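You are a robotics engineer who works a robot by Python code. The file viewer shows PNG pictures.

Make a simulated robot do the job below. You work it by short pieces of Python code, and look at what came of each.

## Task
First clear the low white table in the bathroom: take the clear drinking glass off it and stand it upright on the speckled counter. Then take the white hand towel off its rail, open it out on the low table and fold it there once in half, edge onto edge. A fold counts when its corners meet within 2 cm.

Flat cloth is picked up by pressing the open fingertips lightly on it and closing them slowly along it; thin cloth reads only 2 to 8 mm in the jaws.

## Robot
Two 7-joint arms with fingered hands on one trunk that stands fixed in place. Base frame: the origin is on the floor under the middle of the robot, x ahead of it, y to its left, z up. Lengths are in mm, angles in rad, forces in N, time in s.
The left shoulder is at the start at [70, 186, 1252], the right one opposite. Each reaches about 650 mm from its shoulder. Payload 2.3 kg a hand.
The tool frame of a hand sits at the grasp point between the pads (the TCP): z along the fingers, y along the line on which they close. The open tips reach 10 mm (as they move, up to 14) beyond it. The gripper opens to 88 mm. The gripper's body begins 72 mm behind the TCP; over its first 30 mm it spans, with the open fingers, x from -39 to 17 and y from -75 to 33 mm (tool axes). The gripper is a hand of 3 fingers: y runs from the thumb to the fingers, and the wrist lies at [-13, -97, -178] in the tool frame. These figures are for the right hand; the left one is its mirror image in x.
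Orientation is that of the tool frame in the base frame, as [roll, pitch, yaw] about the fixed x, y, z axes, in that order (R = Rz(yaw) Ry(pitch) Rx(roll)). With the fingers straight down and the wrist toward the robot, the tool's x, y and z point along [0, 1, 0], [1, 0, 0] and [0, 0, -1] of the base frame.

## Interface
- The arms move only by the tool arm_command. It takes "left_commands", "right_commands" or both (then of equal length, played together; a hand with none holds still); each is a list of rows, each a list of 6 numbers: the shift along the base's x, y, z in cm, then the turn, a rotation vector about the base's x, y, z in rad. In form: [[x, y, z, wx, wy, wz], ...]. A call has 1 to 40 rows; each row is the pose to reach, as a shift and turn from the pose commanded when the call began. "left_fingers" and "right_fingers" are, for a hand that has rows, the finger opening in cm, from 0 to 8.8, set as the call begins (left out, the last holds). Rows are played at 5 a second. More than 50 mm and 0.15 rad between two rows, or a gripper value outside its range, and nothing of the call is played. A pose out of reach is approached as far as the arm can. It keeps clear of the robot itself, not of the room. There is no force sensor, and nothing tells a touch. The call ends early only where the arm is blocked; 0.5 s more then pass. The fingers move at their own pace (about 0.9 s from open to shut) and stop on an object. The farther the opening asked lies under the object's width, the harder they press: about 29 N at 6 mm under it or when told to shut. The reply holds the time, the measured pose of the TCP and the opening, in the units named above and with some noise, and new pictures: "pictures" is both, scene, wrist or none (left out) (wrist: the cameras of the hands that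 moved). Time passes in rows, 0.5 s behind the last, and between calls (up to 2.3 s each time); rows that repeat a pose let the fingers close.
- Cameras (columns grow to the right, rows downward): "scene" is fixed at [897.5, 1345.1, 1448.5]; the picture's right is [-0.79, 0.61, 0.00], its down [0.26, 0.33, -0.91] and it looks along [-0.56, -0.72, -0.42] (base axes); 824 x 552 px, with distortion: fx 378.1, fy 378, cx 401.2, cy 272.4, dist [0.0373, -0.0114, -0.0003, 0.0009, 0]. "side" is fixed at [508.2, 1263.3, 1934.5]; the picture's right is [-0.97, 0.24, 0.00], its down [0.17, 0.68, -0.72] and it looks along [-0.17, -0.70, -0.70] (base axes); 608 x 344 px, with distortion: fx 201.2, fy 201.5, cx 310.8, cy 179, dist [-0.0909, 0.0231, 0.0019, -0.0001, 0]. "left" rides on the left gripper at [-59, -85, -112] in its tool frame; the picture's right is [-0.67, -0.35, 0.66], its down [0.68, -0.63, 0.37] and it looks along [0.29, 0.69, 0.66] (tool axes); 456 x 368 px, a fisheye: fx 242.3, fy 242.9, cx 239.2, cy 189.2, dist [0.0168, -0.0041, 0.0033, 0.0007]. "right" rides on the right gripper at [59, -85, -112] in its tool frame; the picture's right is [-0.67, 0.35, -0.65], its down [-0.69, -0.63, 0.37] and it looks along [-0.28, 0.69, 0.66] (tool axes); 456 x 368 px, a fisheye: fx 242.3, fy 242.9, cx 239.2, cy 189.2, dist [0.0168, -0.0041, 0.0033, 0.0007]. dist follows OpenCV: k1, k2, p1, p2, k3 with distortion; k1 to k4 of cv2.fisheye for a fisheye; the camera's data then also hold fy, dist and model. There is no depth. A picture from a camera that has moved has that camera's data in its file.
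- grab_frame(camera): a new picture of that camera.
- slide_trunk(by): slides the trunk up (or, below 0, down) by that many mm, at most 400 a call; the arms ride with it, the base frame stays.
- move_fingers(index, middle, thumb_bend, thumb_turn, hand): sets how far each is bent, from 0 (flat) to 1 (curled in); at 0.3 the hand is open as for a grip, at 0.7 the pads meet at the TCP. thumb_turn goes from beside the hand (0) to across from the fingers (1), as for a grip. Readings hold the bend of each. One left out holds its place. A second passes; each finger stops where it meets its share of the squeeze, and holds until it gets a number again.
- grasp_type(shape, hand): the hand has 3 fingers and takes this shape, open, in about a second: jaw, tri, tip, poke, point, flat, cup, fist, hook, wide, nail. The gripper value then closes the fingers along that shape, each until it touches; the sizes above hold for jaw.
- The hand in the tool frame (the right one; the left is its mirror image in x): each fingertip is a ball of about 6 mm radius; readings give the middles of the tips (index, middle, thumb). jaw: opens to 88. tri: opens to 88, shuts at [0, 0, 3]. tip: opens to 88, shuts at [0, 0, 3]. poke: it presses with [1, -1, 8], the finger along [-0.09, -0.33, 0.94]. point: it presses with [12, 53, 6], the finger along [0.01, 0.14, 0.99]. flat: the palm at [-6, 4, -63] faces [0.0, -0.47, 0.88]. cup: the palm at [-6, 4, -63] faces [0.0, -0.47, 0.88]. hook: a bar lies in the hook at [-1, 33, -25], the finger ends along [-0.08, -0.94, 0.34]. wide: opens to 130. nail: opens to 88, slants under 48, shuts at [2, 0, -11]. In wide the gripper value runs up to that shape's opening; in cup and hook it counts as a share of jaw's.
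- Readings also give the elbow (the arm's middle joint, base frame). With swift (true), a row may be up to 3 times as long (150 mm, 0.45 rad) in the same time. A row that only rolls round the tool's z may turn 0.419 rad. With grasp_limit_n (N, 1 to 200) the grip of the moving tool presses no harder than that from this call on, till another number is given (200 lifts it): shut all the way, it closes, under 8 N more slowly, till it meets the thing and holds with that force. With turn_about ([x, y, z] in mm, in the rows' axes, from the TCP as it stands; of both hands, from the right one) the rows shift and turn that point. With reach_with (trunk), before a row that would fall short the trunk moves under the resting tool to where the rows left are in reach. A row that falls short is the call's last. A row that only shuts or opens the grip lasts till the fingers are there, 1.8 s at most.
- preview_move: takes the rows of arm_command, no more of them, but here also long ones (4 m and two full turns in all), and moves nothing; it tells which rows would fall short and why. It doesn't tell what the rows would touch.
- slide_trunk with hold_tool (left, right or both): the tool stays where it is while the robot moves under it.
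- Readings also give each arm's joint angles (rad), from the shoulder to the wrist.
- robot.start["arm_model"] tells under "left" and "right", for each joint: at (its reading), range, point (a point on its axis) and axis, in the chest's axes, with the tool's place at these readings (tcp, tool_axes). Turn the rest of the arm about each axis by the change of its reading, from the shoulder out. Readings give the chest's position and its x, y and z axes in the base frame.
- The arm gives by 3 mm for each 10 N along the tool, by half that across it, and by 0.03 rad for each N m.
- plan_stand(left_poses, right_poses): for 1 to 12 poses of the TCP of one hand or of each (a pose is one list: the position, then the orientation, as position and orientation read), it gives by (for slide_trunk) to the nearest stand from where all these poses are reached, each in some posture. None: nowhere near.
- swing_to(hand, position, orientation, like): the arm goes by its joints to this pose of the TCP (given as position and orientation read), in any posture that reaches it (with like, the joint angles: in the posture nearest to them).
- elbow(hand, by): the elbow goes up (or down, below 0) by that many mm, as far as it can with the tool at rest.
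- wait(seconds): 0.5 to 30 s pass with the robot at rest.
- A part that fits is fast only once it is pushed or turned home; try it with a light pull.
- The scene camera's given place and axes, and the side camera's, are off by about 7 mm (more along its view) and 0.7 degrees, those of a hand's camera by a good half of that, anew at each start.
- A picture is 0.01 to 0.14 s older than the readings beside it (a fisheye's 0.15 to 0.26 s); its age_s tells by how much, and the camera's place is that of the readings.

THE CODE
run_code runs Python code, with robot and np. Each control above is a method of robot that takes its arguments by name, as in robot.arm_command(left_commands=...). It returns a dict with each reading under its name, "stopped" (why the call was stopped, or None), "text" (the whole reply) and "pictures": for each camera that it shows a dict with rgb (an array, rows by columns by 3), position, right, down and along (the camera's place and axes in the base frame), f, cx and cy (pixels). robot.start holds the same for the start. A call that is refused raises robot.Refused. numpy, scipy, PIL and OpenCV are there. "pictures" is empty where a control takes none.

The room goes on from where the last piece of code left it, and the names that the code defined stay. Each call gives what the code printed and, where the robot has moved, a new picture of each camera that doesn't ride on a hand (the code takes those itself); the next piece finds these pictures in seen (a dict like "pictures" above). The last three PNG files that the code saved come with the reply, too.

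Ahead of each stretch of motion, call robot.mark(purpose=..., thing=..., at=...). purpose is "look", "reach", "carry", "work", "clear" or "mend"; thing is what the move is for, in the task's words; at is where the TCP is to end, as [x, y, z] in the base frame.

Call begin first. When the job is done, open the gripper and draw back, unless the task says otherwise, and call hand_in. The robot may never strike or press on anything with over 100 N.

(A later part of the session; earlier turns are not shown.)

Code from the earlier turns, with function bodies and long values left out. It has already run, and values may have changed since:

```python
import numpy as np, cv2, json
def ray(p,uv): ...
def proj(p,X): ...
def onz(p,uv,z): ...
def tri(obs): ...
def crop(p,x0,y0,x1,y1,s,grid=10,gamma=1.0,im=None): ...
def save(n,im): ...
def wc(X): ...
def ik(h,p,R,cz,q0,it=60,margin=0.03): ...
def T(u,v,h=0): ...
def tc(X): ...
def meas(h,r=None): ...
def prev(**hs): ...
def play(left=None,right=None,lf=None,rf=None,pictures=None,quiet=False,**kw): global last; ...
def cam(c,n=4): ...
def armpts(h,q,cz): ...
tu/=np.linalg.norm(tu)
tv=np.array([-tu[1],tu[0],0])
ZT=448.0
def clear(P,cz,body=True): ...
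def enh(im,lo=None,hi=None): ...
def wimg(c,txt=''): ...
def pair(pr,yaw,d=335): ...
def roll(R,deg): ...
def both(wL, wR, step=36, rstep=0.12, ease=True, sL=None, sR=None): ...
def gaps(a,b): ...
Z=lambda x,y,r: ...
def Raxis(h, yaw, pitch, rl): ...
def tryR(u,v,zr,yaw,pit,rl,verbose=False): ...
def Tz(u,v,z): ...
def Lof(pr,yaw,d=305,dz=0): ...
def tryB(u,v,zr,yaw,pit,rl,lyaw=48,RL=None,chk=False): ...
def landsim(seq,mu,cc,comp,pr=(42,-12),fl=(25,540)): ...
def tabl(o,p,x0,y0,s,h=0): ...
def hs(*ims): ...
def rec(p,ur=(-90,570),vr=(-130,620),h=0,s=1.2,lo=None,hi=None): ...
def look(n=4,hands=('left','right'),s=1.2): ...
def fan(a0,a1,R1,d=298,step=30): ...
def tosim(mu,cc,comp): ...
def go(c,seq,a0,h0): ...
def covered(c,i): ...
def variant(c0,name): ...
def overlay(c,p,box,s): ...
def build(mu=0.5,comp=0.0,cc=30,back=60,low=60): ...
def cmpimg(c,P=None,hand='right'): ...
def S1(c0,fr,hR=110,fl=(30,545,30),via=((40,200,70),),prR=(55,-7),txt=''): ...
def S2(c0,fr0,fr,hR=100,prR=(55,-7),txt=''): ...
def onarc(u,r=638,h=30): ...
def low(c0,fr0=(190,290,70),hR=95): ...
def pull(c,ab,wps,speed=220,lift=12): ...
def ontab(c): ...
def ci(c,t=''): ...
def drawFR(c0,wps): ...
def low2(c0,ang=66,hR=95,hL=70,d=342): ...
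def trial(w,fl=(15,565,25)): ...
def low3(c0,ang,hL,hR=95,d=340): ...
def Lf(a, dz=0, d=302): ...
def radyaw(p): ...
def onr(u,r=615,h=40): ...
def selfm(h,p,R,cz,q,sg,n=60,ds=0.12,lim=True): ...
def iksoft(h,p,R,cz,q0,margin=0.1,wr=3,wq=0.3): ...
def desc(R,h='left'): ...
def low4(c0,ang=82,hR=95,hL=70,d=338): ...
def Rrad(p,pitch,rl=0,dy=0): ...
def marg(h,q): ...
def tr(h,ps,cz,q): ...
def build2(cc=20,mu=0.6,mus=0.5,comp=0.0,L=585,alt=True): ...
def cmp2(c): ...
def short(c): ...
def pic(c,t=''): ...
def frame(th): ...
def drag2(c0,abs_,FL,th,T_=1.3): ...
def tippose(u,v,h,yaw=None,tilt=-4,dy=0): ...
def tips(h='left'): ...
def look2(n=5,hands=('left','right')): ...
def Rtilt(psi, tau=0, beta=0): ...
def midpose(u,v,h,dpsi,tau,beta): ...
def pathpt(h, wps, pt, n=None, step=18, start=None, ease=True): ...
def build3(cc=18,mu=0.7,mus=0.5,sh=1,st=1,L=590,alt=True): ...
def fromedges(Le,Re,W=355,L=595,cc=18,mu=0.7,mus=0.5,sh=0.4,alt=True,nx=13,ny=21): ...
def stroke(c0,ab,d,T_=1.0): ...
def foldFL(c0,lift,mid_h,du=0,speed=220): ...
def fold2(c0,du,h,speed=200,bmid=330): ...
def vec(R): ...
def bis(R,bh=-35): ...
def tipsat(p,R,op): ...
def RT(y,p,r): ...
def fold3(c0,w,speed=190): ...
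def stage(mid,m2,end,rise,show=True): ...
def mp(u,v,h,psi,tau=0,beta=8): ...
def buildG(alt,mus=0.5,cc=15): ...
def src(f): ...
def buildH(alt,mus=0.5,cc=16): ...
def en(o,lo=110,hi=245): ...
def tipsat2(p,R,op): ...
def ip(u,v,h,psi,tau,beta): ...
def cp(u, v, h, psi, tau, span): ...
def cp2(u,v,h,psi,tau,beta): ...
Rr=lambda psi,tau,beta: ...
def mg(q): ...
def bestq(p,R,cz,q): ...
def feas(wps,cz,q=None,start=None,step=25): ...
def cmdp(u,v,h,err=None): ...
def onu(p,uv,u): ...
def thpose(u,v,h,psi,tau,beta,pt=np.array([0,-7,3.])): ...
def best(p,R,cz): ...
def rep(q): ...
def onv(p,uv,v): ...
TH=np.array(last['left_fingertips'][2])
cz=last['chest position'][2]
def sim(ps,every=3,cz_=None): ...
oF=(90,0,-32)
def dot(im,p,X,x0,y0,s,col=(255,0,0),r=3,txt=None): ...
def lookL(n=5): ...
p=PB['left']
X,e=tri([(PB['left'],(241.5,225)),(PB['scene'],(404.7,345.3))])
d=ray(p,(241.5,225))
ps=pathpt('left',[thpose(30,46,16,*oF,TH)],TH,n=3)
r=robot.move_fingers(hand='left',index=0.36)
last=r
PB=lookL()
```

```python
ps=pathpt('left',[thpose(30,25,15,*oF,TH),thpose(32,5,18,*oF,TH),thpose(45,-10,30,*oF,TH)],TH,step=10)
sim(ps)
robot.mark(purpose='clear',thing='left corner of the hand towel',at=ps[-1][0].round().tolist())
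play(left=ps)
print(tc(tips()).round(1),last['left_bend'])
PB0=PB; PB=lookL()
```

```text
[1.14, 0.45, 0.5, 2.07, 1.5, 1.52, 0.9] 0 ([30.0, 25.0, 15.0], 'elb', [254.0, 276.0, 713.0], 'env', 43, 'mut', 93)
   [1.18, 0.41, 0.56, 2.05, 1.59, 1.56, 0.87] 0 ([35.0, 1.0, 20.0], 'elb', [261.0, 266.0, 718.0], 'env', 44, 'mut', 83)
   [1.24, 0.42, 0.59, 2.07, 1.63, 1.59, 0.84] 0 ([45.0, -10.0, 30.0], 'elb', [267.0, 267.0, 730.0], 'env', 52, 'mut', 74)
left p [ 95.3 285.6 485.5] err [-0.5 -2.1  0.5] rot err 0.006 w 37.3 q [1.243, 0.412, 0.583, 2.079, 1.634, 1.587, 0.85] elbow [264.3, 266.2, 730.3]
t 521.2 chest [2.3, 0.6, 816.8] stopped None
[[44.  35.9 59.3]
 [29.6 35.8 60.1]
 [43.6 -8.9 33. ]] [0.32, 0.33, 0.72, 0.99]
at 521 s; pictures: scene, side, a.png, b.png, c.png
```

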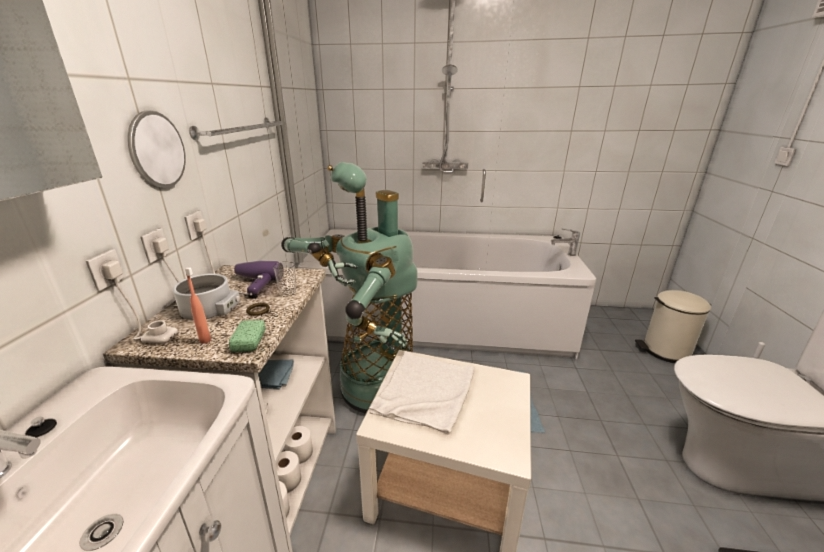

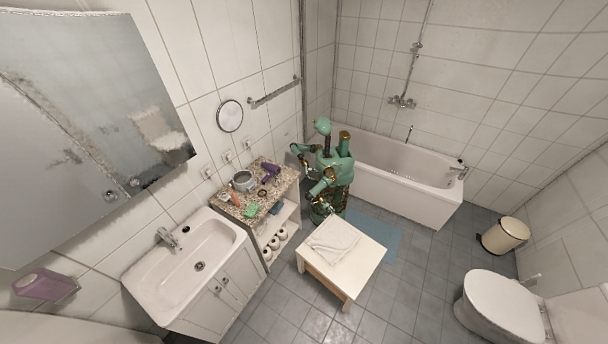

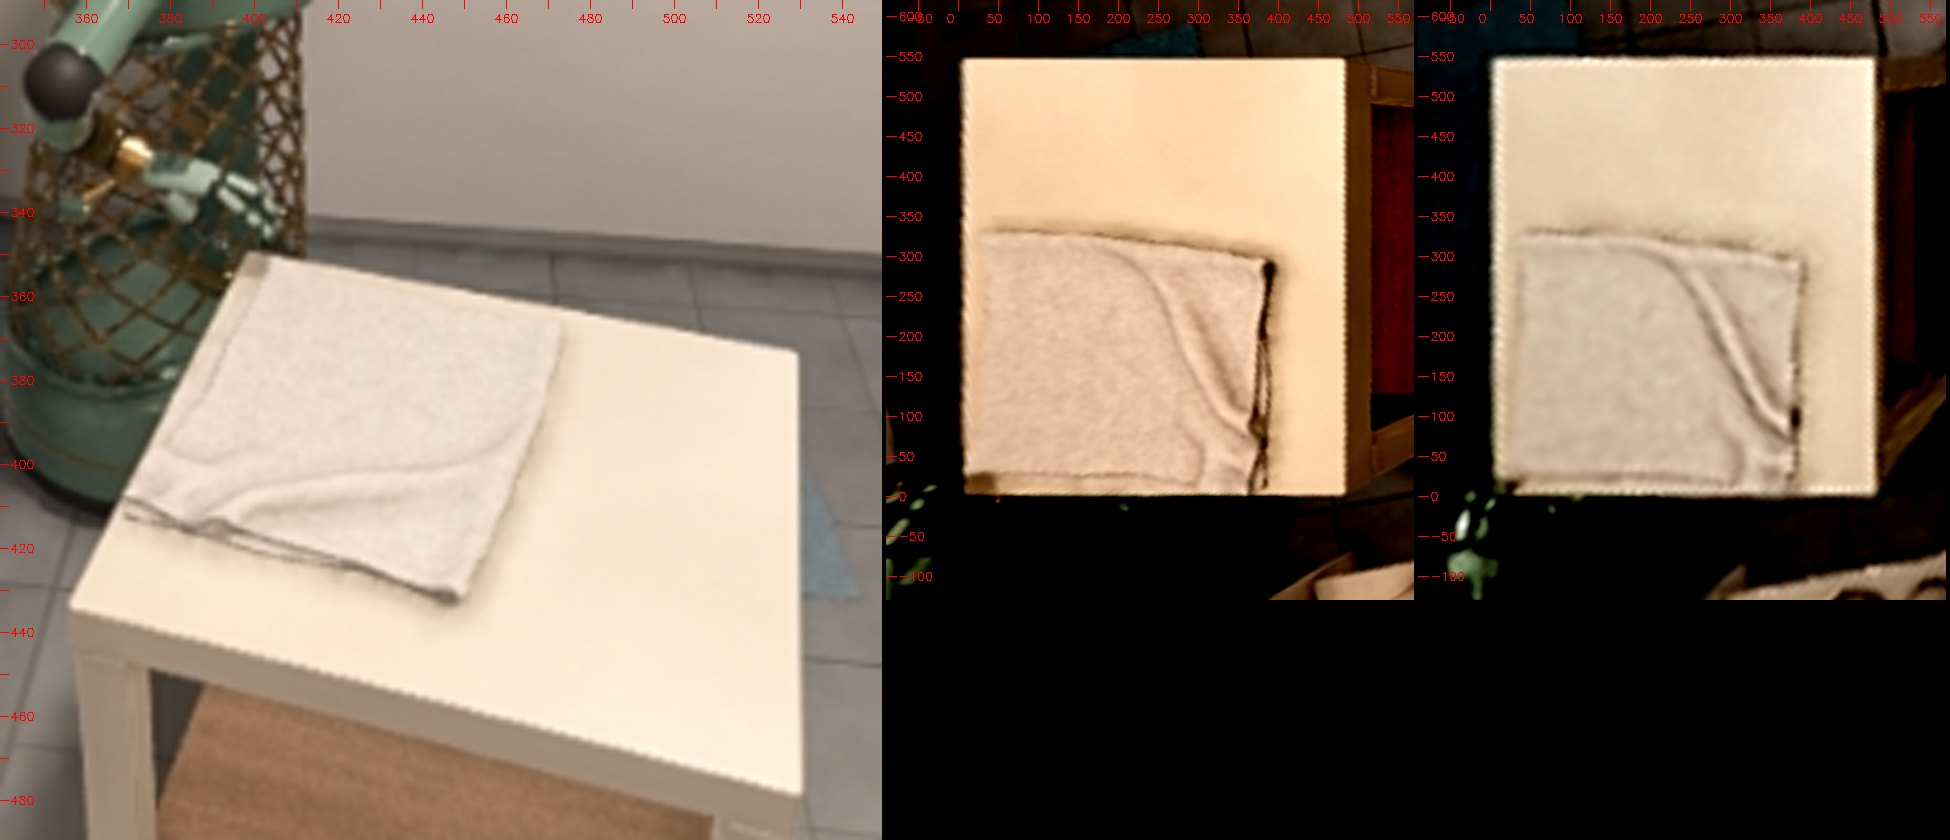

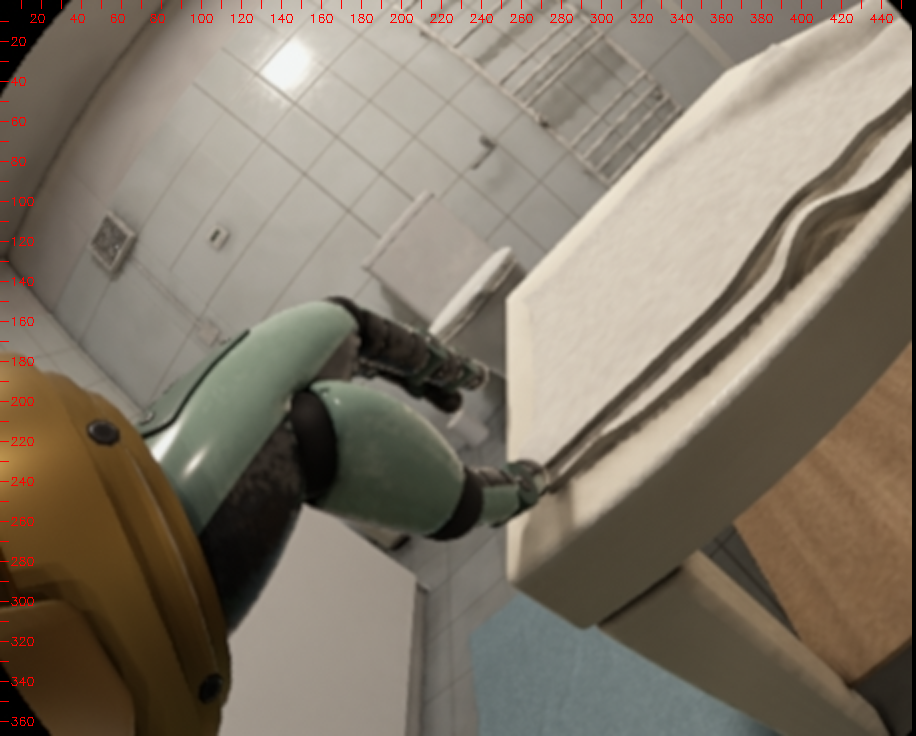

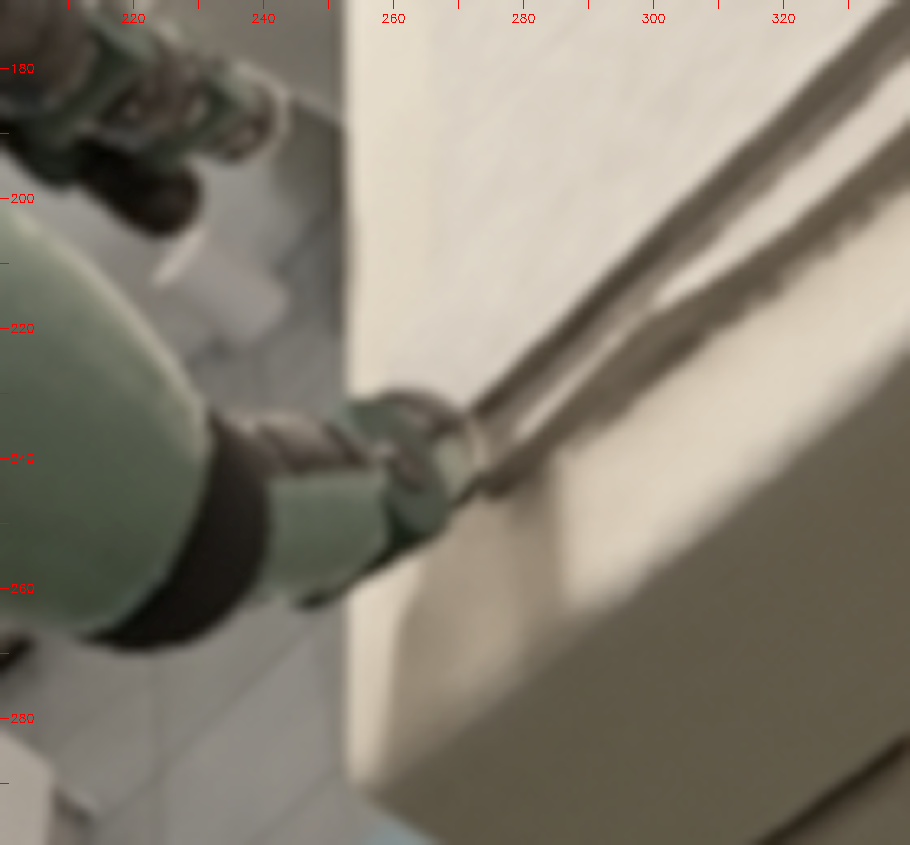

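```python
PB={c:cam(c,10) for c in ('left','scene','side')}
s=PB['scene']
save('a.png',hs(crop(s,360,385,410,430,18,im=enh(s['rgb'],110,250)),crop(PB['side'],298,232,326,256,32,im=enh(PB['side']['rgb'],110,250))))
save('b.png',hs(crop(s,385,340,425,375,20,im=enh(s['rgb'],150,250)),crop(PB['side'],320,210,342,230,36,im=enh(PB['side']['rgb'],130,250))))
print('NL',tc(onz(PB['left'],(273,242.5),ZT+6)).round(1))
for h in (6,12,18): print(h,'FR',tc(onz(s,(369.2,407.3),ZT+h)).round(1),'NR',tc(onz(s,(369.3,411.7),ZT+h)).round(1),'FL',tc(onz(s,(403.8,350.8),ZT+h)).round(1))
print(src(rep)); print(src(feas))
```

```text
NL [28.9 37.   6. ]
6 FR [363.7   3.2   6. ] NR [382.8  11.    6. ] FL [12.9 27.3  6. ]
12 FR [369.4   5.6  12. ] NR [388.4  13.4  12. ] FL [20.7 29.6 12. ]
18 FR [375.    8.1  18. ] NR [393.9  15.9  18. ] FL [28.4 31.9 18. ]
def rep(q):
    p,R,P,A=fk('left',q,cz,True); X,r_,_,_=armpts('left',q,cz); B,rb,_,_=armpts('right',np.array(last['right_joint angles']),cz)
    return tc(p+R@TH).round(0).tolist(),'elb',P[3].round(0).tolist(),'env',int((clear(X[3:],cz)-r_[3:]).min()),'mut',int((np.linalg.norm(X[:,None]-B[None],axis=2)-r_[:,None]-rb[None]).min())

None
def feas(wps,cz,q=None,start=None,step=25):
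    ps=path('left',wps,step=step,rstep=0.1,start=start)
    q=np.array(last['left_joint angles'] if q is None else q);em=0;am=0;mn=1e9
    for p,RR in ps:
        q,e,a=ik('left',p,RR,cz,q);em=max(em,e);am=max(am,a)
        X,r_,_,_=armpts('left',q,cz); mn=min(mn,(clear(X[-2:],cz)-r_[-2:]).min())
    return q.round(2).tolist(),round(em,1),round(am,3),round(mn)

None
at 521 s; pictures: a.png, b.png
```

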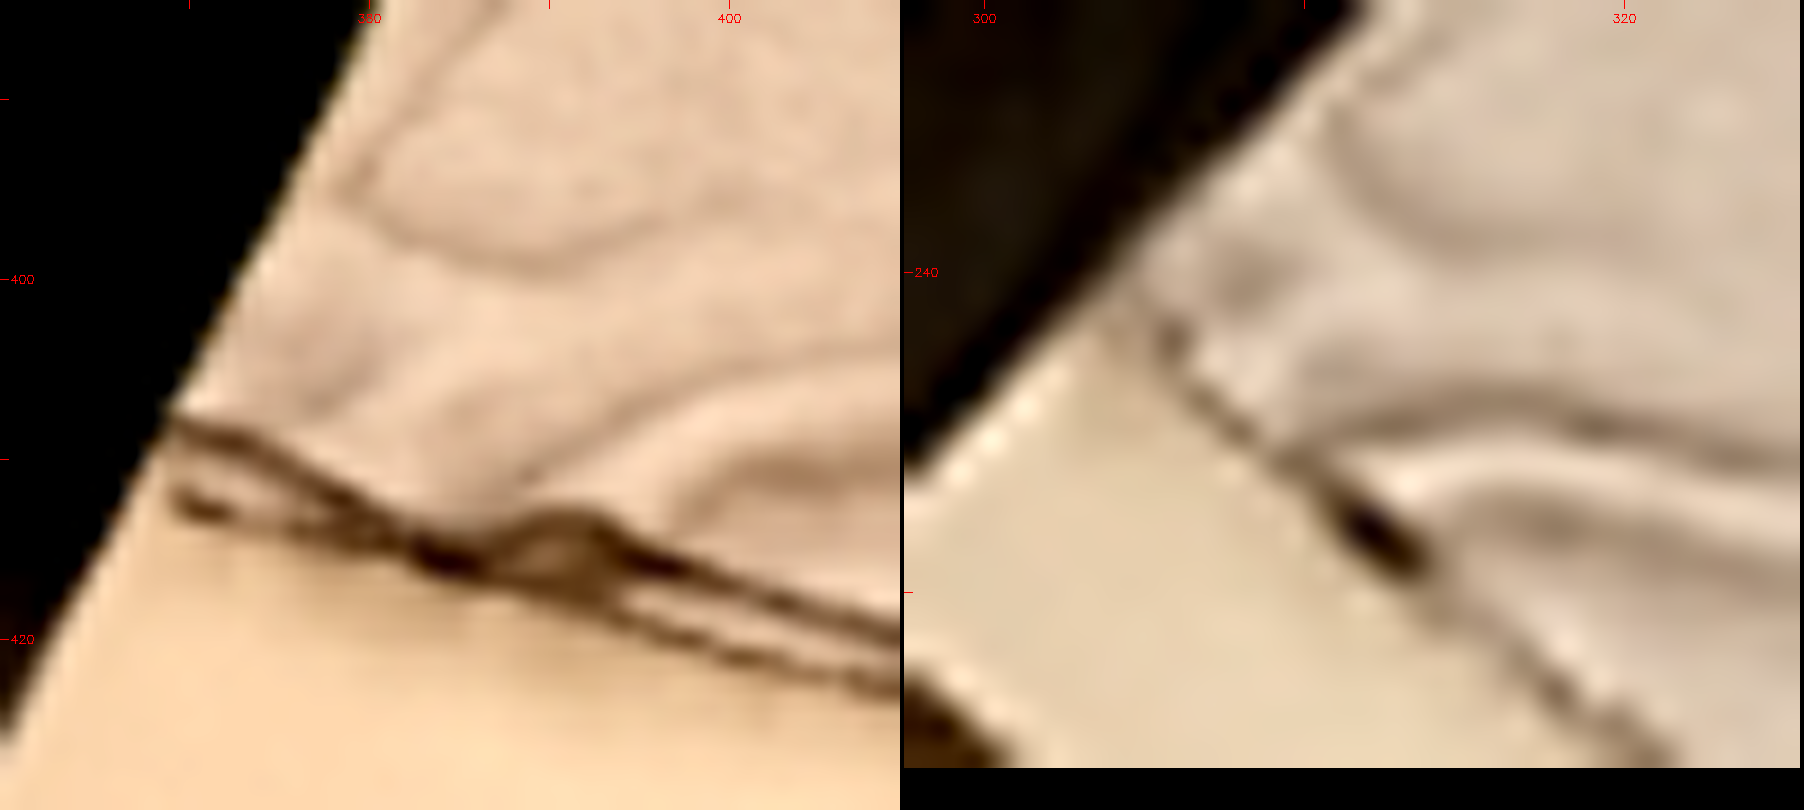

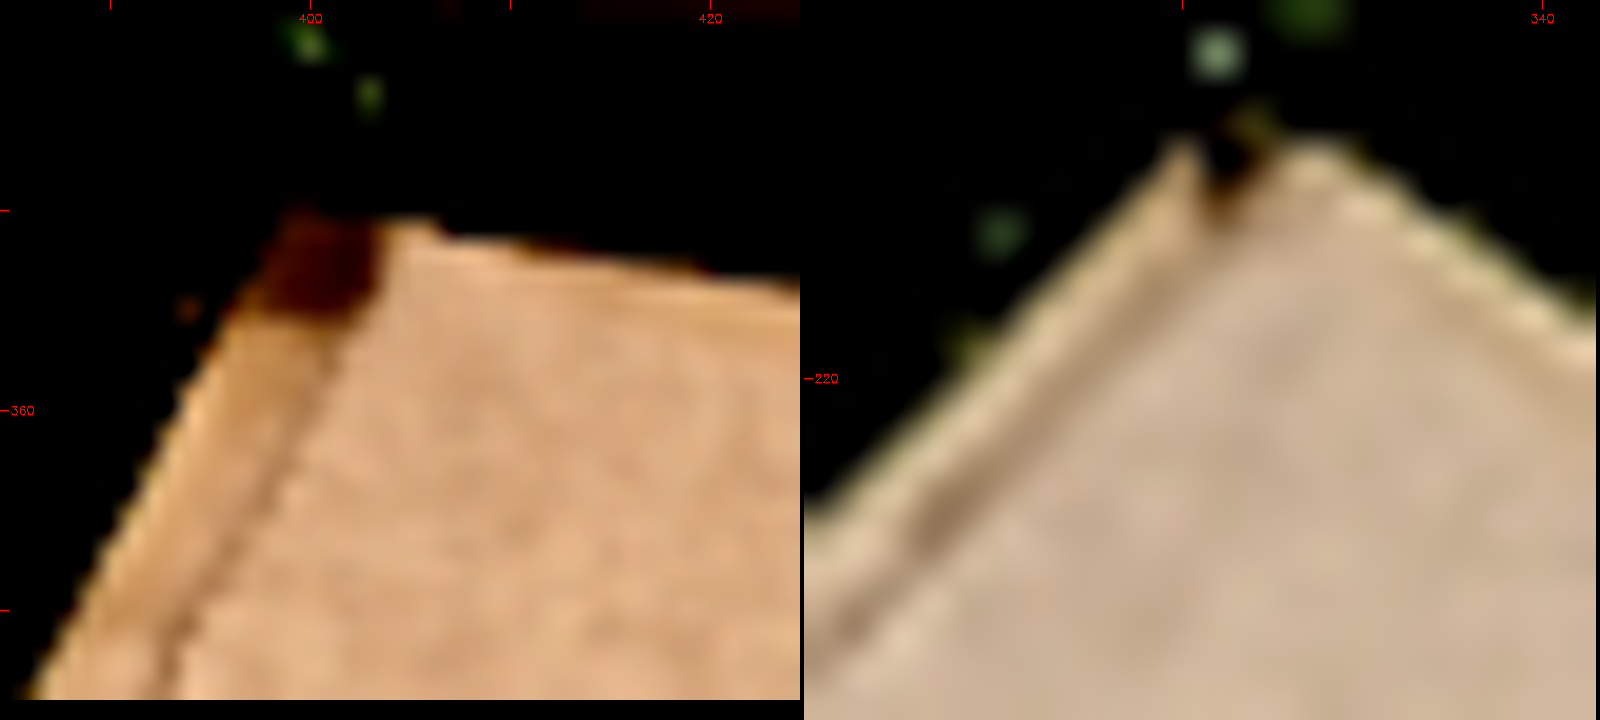

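```python
def camat(pose):
    p,R=pose; p0,R0=meas('left'); c=dict(PB['left']); D=R@R0.T
    c['position']=p+D@(np.array(PB['left']['position'])-p0)
    for k in ('right','down','along'): c[k]=D@np.array(PB['left'][k])
    return c
for w in [(70,-15,60,88,1,-32),(90,-18,65,87,1,-31),(110,-20,70,86,2,-31)]:
    c=camat(thpose(*w,TH)); print(w,proj(c,T(29,33,6)).round(),proj(c,T(20,30,12)).round(),tc(c['position']).round())
wps=[thpose(85,-17,62,87,1,-31,TH),thpose(200,-25,60,82,3,-30,TH),thpose(320,-22,35,78,5,-30,TH)]
ps=pathpt('left',wps,TH,step=30); print(len(ps)); q=sim(ps,2); prev(left=ps)
c=camat(ps[-1]); print(proj(c,T(367,4,10)).round(),proj(c,T(382,11,5)).round(),proj(c,T(330,15,30)).round())
```

```text
(70, -15, 60, 88, 1, -32) [272. 281.] [261. 285.] [ 120. -141.  126.]
(90, -18, 65, 87, 1, -31) [259. 293.] [248. 297.] [ 137. -144.  133.]
(110, -20, 70, 86, 2, -31) [246. 307.] [235. 310.] [ 153. -147.  138.]
12
   [1.4, 0.47, 0.57, 2.17, 1.64, 1.65, 0.78] 0 ([74.0, -15.0, 59.0], 'elb', [273.0, 280.0, 764.0], 'env', 64, 'mut', 58)
   [1.52, 0.53, 0.52, 2.08, 1.57, 1.69, 0.56] 0 ([128.0, -21.0, 62.0], 'elb', [272.0, 292.0, 788.0], 'env', 43, 'mut', 69)
   [1.59, 0.57, 0.48, 1.94, 1.49, 1.69, 0.33] 0 ([183.0, -24.0, 61.0], 'elb', [269.0, 301.0, 802.0], 'env', 34, 'mut', 87)
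   [1.61, 0.58, 0.44, 1.73, 1.42, 1.65, 0.11] 0 ([238.0, -25.0, 56.0], 'elb', [268.0, 303.0, 805.0], 'env', 27, 'mut', 109)
   [1.54, 0.56, 0.44, 1.45, 1.36, 1.56, -0.11] 0 ([291.0, -24.0, 44.0], 'elb', [269.0, 299.0, 792.0], 'env', 23, 'mut', 117)
   [1.48, 0.53, 0.44, 1.26, 1.35, 1.5, -0.23] 0 ([320.0, -22.0, 35.0], 'elb', [269.0, 294.0, 779.0], 'env', 22, 'mut', 112)
every row is in reach
left fingertips at the last pose, as now bent (base frame): [[318.0, 477.0, 511.0], [304.0, 472.0, 510.0], [335.0, 434.0, 485.0]]
[324. 209.] [336. 197.] [269. 223.]
at 521 s; pictures: scene, side
```

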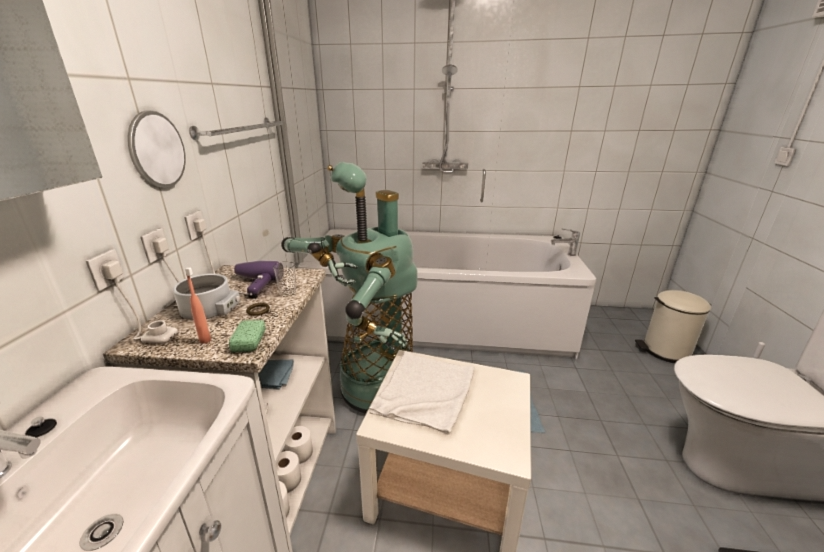

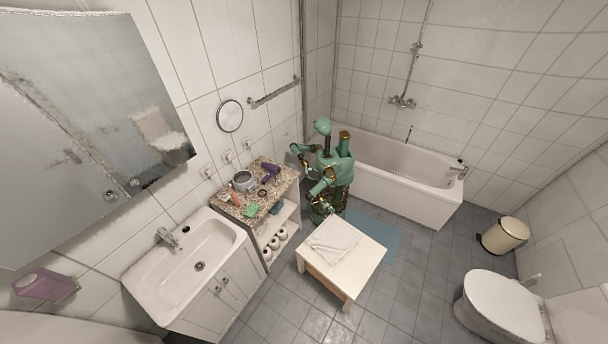

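```python
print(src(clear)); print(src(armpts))
X,r_,_,_=armpts('left',q,cz); c=clear(X,cz)-r_
for x,a,b in zip(X,r_,c): print(x.round(),a,round(b))
```

```text
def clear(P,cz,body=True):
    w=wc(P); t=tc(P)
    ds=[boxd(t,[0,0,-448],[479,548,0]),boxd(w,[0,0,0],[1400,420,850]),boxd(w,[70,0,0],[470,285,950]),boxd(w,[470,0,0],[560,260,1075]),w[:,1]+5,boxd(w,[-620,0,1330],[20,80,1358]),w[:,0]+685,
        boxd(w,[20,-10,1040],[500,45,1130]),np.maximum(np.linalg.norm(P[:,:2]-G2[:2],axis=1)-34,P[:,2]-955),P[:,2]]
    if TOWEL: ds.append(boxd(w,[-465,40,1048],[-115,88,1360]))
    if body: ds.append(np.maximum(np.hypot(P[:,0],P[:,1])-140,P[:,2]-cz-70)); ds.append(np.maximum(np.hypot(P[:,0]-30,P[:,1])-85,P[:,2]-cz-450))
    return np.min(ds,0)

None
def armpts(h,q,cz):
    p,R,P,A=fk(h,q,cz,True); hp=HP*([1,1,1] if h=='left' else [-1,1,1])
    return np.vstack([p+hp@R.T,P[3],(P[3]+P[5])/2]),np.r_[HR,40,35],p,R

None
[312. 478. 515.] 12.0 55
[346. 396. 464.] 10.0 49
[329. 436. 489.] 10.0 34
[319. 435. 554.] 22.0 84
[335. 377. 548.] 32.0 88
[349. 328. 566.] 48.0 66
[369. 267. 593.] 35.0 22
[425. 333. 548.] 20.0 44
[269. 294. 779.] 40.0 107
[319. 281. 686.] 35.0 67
at 521 s; pictures: none, as the robot has not moved
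```

```python
def envp(w,q0=q):
    p,R=thpose(*w,TH); qq,e,a=ik('left',p,R,cz,q0); X,r_,_,_=armpts('left',qq,cz); c=clear(X,cz)-r_
    return qq.round(2).tolist(),round(e,1),c[3:].round().astype(int).tolist()
for o in [(78,5,-30),(78,5,-20),(70,5,-25),(60,5,-25),(50,5,-25),(70,-5,-25)]:
    for uvh in [(325,-12,30),(345,15,15),(372,25,15)]:
        print(o,uvh,envp(uvh+o))
print(wc(np.array([T(300,0),T(479,0)])).round())
```

```text
(78, 5, -30) (325, -12, 30) ([1.45, 0.55, 0.43, 1.22, 1.34, 1.47, -0.25], np.float64(0.0), [79, 78, 75, 31, 53, 111, 74])
(78, 5, -30) (345, 15, 15) ([1.35, 0.57, 0.43, 1.03, 1.33, 1.37, -0.36], np.float64(0.0), [64, 53, 77, 54, 76, 120, 89])
(78, 5, -30) (372, 25, 15) ([1.25, 0.55, 0.47, 0.76, 1.37, 1.31, -0.54], np.float64(0.1), [64, 50, 71, 58, 80, 119, 91])
(78, 5, -20) (325, -12, 30) ([1.57, 0.68, 0.44, 1.37, 1.3, 1.35, -0.26], np.float64(0.1), [76, 80, 90, 51, 65, 139, 97])
(78, 5, -20) (345, 15, 15) ([1.48, 0.7, 0.44, 1.18, 1.29, 1.25, -0.36], np.float64(0.0), [61, 57, 82, 74, 88, 145, 112])
(78, 5, -20) (372, 25, 15) ([1.39, 0.68, 0.48, 0.95, 1.35, 1.19, -0.53], np.float64(0.0), [61, 56, 78, 78, 93, 142, 113])
(70, 5, -25) (325, -12, 30) ([1.56, 0.64, 0.37, 1.45, 1.18, 1.37, -0.18], np.float64(0.2), [78, 77, 92, 54, 61, 130, 94])
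(70, 5, -25) (345, 15, 15) ([1.47, 0.67, 0.36, 1.28, 1.16, 1.26, -0.27], np.float64(0.0), [63, 54, 76, 77, 83, 139, 110])
(70, 5, -25) (372, 25, 15) ([1.41, 0.67, 0.39, 1.08, 1.2, 1.19, -0.41], np.float64(0.0), [63, 52, 71, 82, 88, 140, 113])
(60, 5, -25) (325, -12, 30) ([1.61, 0.65, 0.27, 1.59, 1.0, 1.32, -0.1], np.float64(0.0), [78, 74, 97, 75, 67, 135, 107])
(60, 5, -25) (345, 15, 15) ([1.53, 0.7, 0.26, 1.43, 0.96, 1.21, -0.16], np.float64(0.0), [63, 53, 70, 98, 89, 146, 124])
(60, 5, -25) (372, 25, 15) ([1.48, 0.71, 0.29, 1.26, 0.99, 1.13, -0.29], np.float64(0.0), [63, 52, 66, 102, 94, 149, 128])
(50, 5, -25) (325, -12, 30) ([1.64, 0.67, 0.18, 1.71, 0.79, 1.3, -0.03], np.float64(0.1), [78, 72, 90, 98, 76, 141, 122])
(50, 5, -25) (345, 15, 15) ([1.57, 0.72, 0.17, 1.55, 0.74, 1.18, -0.07], np.float64(0.1), [63, 52, 65, 121, 99, 153, 140])
(50, 5, -25) (372, 25, 15) ([1.53, 0.74, 0.2, 1.39, 0.76, 1.08, -0.17], np.float64(0.1), [63, 52, 62, 122, 104, 158, 145])
(70, -5, -25) (325, -12, 30) ([1.51, 0.6, 0.44, 1.25, 1.35, 1.41, -0.47], np.float64(0.1), [79, 82, 80, 37, 54, 122, 82])
(70, -5, -25) (345, 15, 15) ([1.41, 0.62, 0.44, 1.05, 1.35, 1.31, -0.58], np.float64(0.0), [64, 58, 83, 60, 77, 129, 97])
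(70, -5, -25) (372, 25, 15) ([1.3, 0.59, 0.48, 0.77, 1.4, 1.25, -0.77], np.float64(0.1), [64, 55, 78, 65, 81, 126, 98])
[[239. 642. 448.]
 [414. 608. 448.]]
at 521 s; pictures: none, as the robot has not moved
```

```python
oR=(68,5,-27)
wps=[thpose(88,-15,62,84,1,-30,TH),thpose(200,-18,58,74,3,-28,TH),thpose(325,-20,36,*oR,TH)]
ps=pathpt('left',wps,TH,step=32); q=sim(ps,2)
robot.mark(purpose='reach',thing='right corner of the hand towel, top layer',at=ps[-1][0].round().tolist())
play(left=ps[:3])
PL=cam('left',5)
play(left=ps[3:])
print(tc(tips()).round(1))
PB=look2(5,('left',))
save('c.png',hs(crop(PL,0,0,456,368,2),crop(PL,220,250,310,340,8,gamma=0.8)))
```

```text
[1.39, 0.46, 0.55, 2.19, 1.61, 1.64, 0.8] 0 ([72.0, -14.0, 57.0], 'elb', [274.0, 278.0, 761.0], 'env', 68, 'mut', 57)
   [1.51, 0.52, 0.48, 2.17, 1.5, 1.67, 0.62] 0 ([123.0, -17.0, 61.0], 'elb', [273.0, 291.0, 787.0], 'env', 58, 'mut', 63)
   [1.61, 0.58, 0.4, 2.06, 1.36, 1.65, 0.38] 0 ([181.0, -18.0, 59.0], 'elb', [268.0, 303.0, 806.0], 'env', 55, 'mut', 80)
   [1.66, 0.6, 0.35, 1.89, 1.26, 1.58, 0.16] 0 ([238.0, -19.0, 54.0], 'elb', [264.0, 309.0, 814.0], 'env', 52, 'mut', 102)
   [1.62, 0.6, 0.34, 1.64, 1.2, 1.47, -0.05] 0 ([294.0, -20.0, 43.0], 'elb', [264.0, 309.0, 807.0], 'env', 48, 'mut', 126)
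   [1.58, 0.59, 0.34, 1.47, 1.18, 1.4, -0.16] 0 ([325.0, -20.0, 36.0], 'elb', [265.0, 307.0, 798.0], 'env', 46, 'mut', 125)
left p [139.5 313.2 519.2] err [-0.6  0.5  2.6] rot err 0.006 w 37.6 q [1.457, 0.51, 0.538, 2.217, 1.555, 1.679, 0.735] elbow [270.1, 288.5, 776.2]
t 522.3 chest [2.9, 1.1, 818.9] stopped None
left p [332.  441.9 489.5] err [-0.7 -0.4 -0.5] rot err 0.005 w 37.7 q [1.587, 0.588, 0.33, 1.487, 1.187, 1.391, -0.145] elbow [266.7, 308.9, 801.6]
t 524.6 chest [3.3, 1.6, 818.9] stopped None
[[343.2  26.1  60.1]
 [330.   31.9  59.7]
 [325.4 -17.4  37.7]]
at 525 s; pictures: scene, side, a.png, b.png, c.png
```

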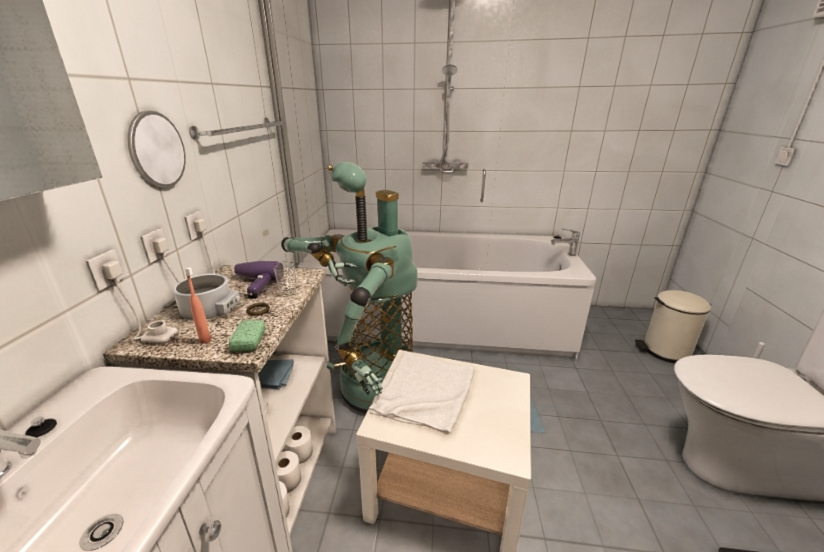

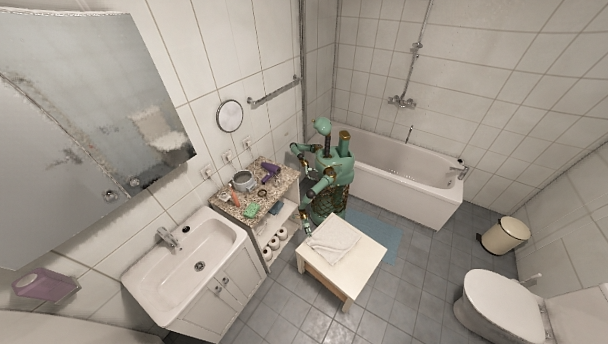

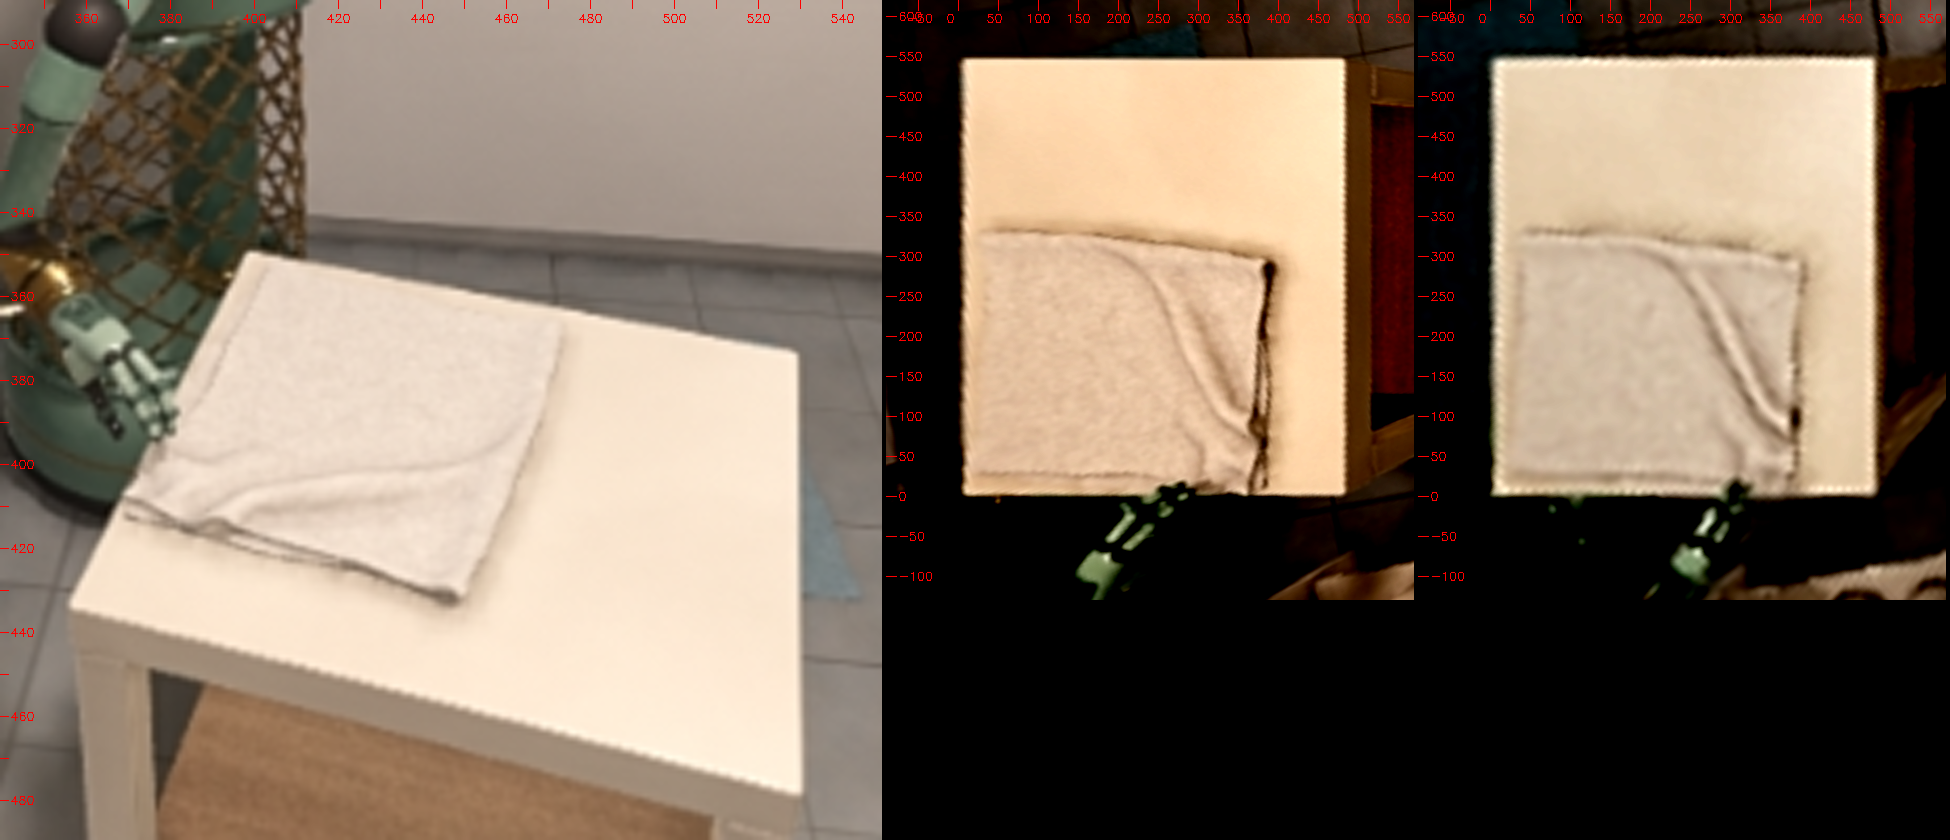

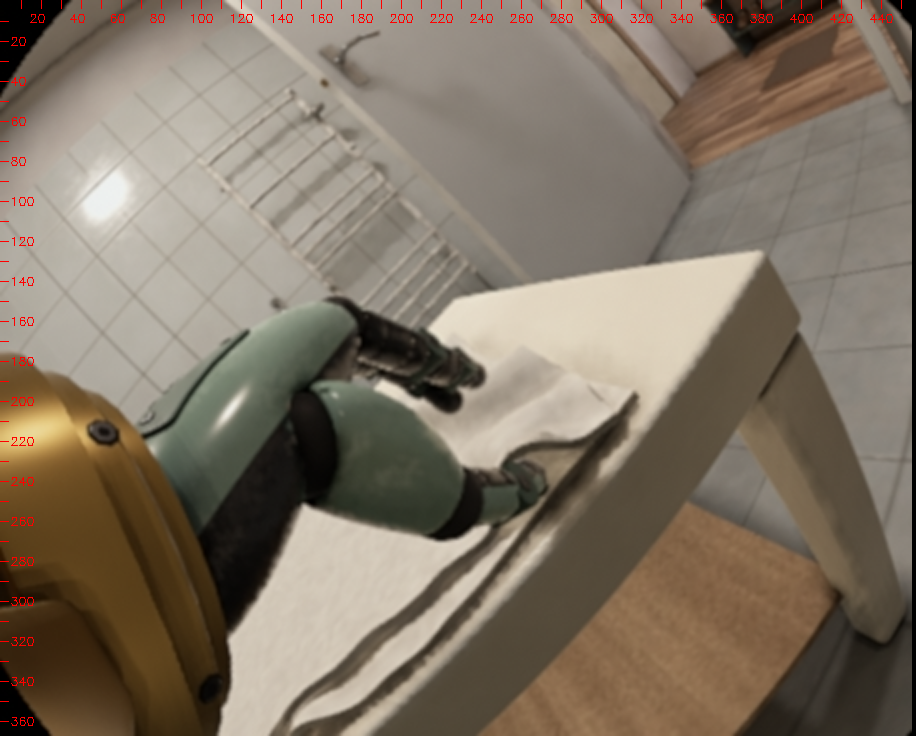

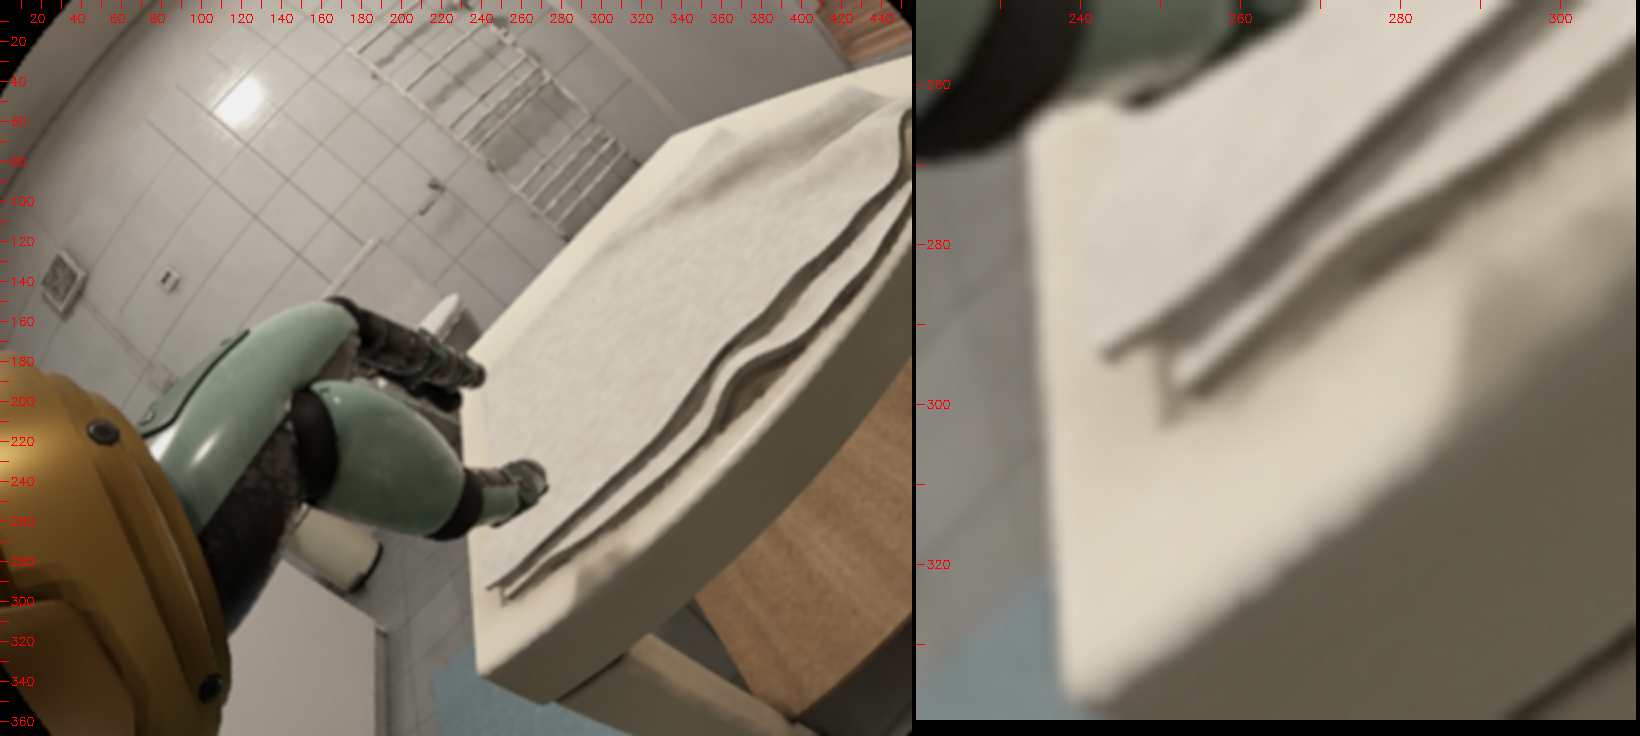

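```python
print('B',tc(onz(PL,(238,336),ZT)).round(1))
print('NL',tc(onz(PL,(252,298),ZT+5)).round(1))
for h in (9,11,14,17): print('FL',tc(onz(PL,(242,293.3),ZT+h)).round(1), tc(onz(PB['scene'],(403.6,350.6),ZT+h)).round(1))
PR=cam('left',10); p=PR
im=crop(p,235,165,335,270,9,gamma=0.8)
for u in range(300,400,20):
    dot(im,p,T(u,0,0),235,165,9,(255,0,0),txt=str(u))
save('a.png',im)
```

```text
B [-1.5  6.5  0. ]
NL [26.9 34.   5. ]
FL [18.2 46.   9. ] [15.7 27.2  9. ]
FL [20. 43. 11.] [18.2 28.  11. ]
FL [22.8 38.4 14. ] [22.1 29.1 14. ]
FL [25.5 33.9 17. ] [26.  30.3 17. ]
at 525 s; pictures: a.png
```

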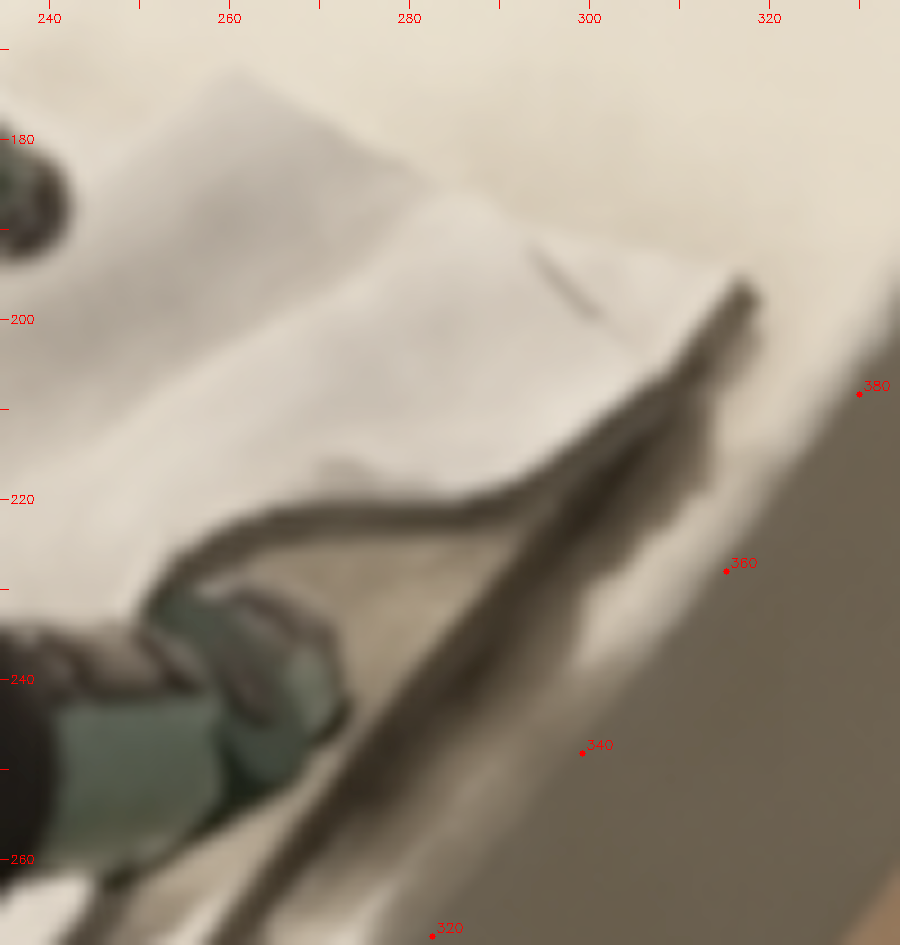

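```python
for X in tips(): print(proj(PR,X).round(1))
off=np.array([3.0,2.5])
print('B',tc(onz(PL,np.array((238,336))+off,ZT)).round(1),'A',tc(onz(PR,np.array((380,126))+off,ZT)).round(1))
for nm,a,b in (('NR',(316.5,195.5),(369.3,411.7)),('FR',(308,205.5),(369.2,407.3))):
    X,e=tri([(PR,np.array(a)+off),(s,b)]); print(nm,tc(X).round(1),e)
def onvv(p,uv,v):
    d=ray(p,uv); o=tc(p['position']); dd=np.array([d@tu,d@tv,d[2]]); return o+dd*(v-o[1])/dd[1]
for uv in [(250,231),(255,225),(264,221.5),(275,220.5),(287,220.5),(295,216),(308,205.5)]:
    print(uv,[onvv(PR,np.array(uv)+off,v).round().tolist() for v in (3,10,17)])
print('lower edge')
for uv in [(260,266),(275,246),(290,226),(305,211),(316.5,195.5)]:
    print(uv,[tc(onz(PR,np.array(uv)+off,ZT+h)).round().tolist() for h in (5,8,11)])
print('hump in PL')
for uv in [(451,56),(449,70),(449,82),(440,92)]:
    print(uv,[onvv(PL,np.array(uv)+off,v).round().tolist() for v in (10,17,24)])
save('a.png',crop(PL,380,30,456,130,9))
```

```text
[237.  189.5]
[223.9 201.6]
[264.4 242.3]
B [2.1 1.1 0. ] A [476.1   0.7   0. ]
NR [383.2  11.3   6.5] [array([ 0.1, -0. ]), array([ 0., -0.])]
FR [369.5   5.3  11.6] [array([-0.6,  0.1]), array([-0.1,  0.1])]
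(250, 231) [[325.0, 3.0, 37.0], [326.0, 10.0, 34.0], [326.0, 17.0, 30.0]]
(255, 225) [[331.0, 3.0, 37.0], [331.0, 10.0, 34.0], [332.0, 17.0, 30.0]]
(264, 221.5) [[337.0, 3.0, 34.0], [338.0, 10.0, 30.0], [339.0, 17.0, 26.0]]
(275, 220.5) [[343.0, 3.0, 27.0], [344.0, 10.0, 23.0], [345.0, 17.0, 19.0]]
(287, 220.5) [[349.0, 3.0, 19.0], [351.0, 10.0, 15.0], [352.0, 17.0, 10.0]]
(295, 216) [[356.0, 3.0, 16.0], [358.0, 10.0, 12.0], [359.0, 17.0, 7.0]]
(308, 205.5) [[369.0, 3.0, 13.0], [371.0, 10.0, 8.0], [374.0, 17.0, 3.0]]
lower edge
(260, 266) [[310.0, 13.0, 5.0], [310.0, 8.0, 8.0], [311.0, 4.0, 11.0]]
(275, 246) [[330.0, 15.0, 5.0], [330.0, 11.0, 8.0], [329.0, 6.0, 11.0]]
(290, 226) [[350.0, 17.0, 5.0], [350.0, 12.0, 8.0], [349.0, 8.0, 11.0]]
(305, 211) [[367.0, 13.0, 5.0], [366.0, 9.0, 8.0], [365.0, 4.0, 11.0]]
(316.5, 195.5) [[384.0, 14.0, 5.0], [382.0, 9.0, 8.0], [381.0, 5.0, 11.0]]
hump in PL
(451, 56) [[323.0, 10.0, 32.0], [332.0, 17.0, 27.0], [341.0, 24.0, 23.0]]
(449, 70) [[310.0, 10.0, 25.0], [318.0, 17.0, 20.0], [326.0, 24.0, 15.0]]
(449, 82) [[302.0, 10.0, 18.0], [309.0, 17.0, 13.0], [317.0, 24.0, 7.0]]
(440, 92) [[284.0, 10.0, 20.0], [291.0, 17.0, 15.0], [297.0, 24.0, 10.0]]
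at 525 s; pictures: a.png
```

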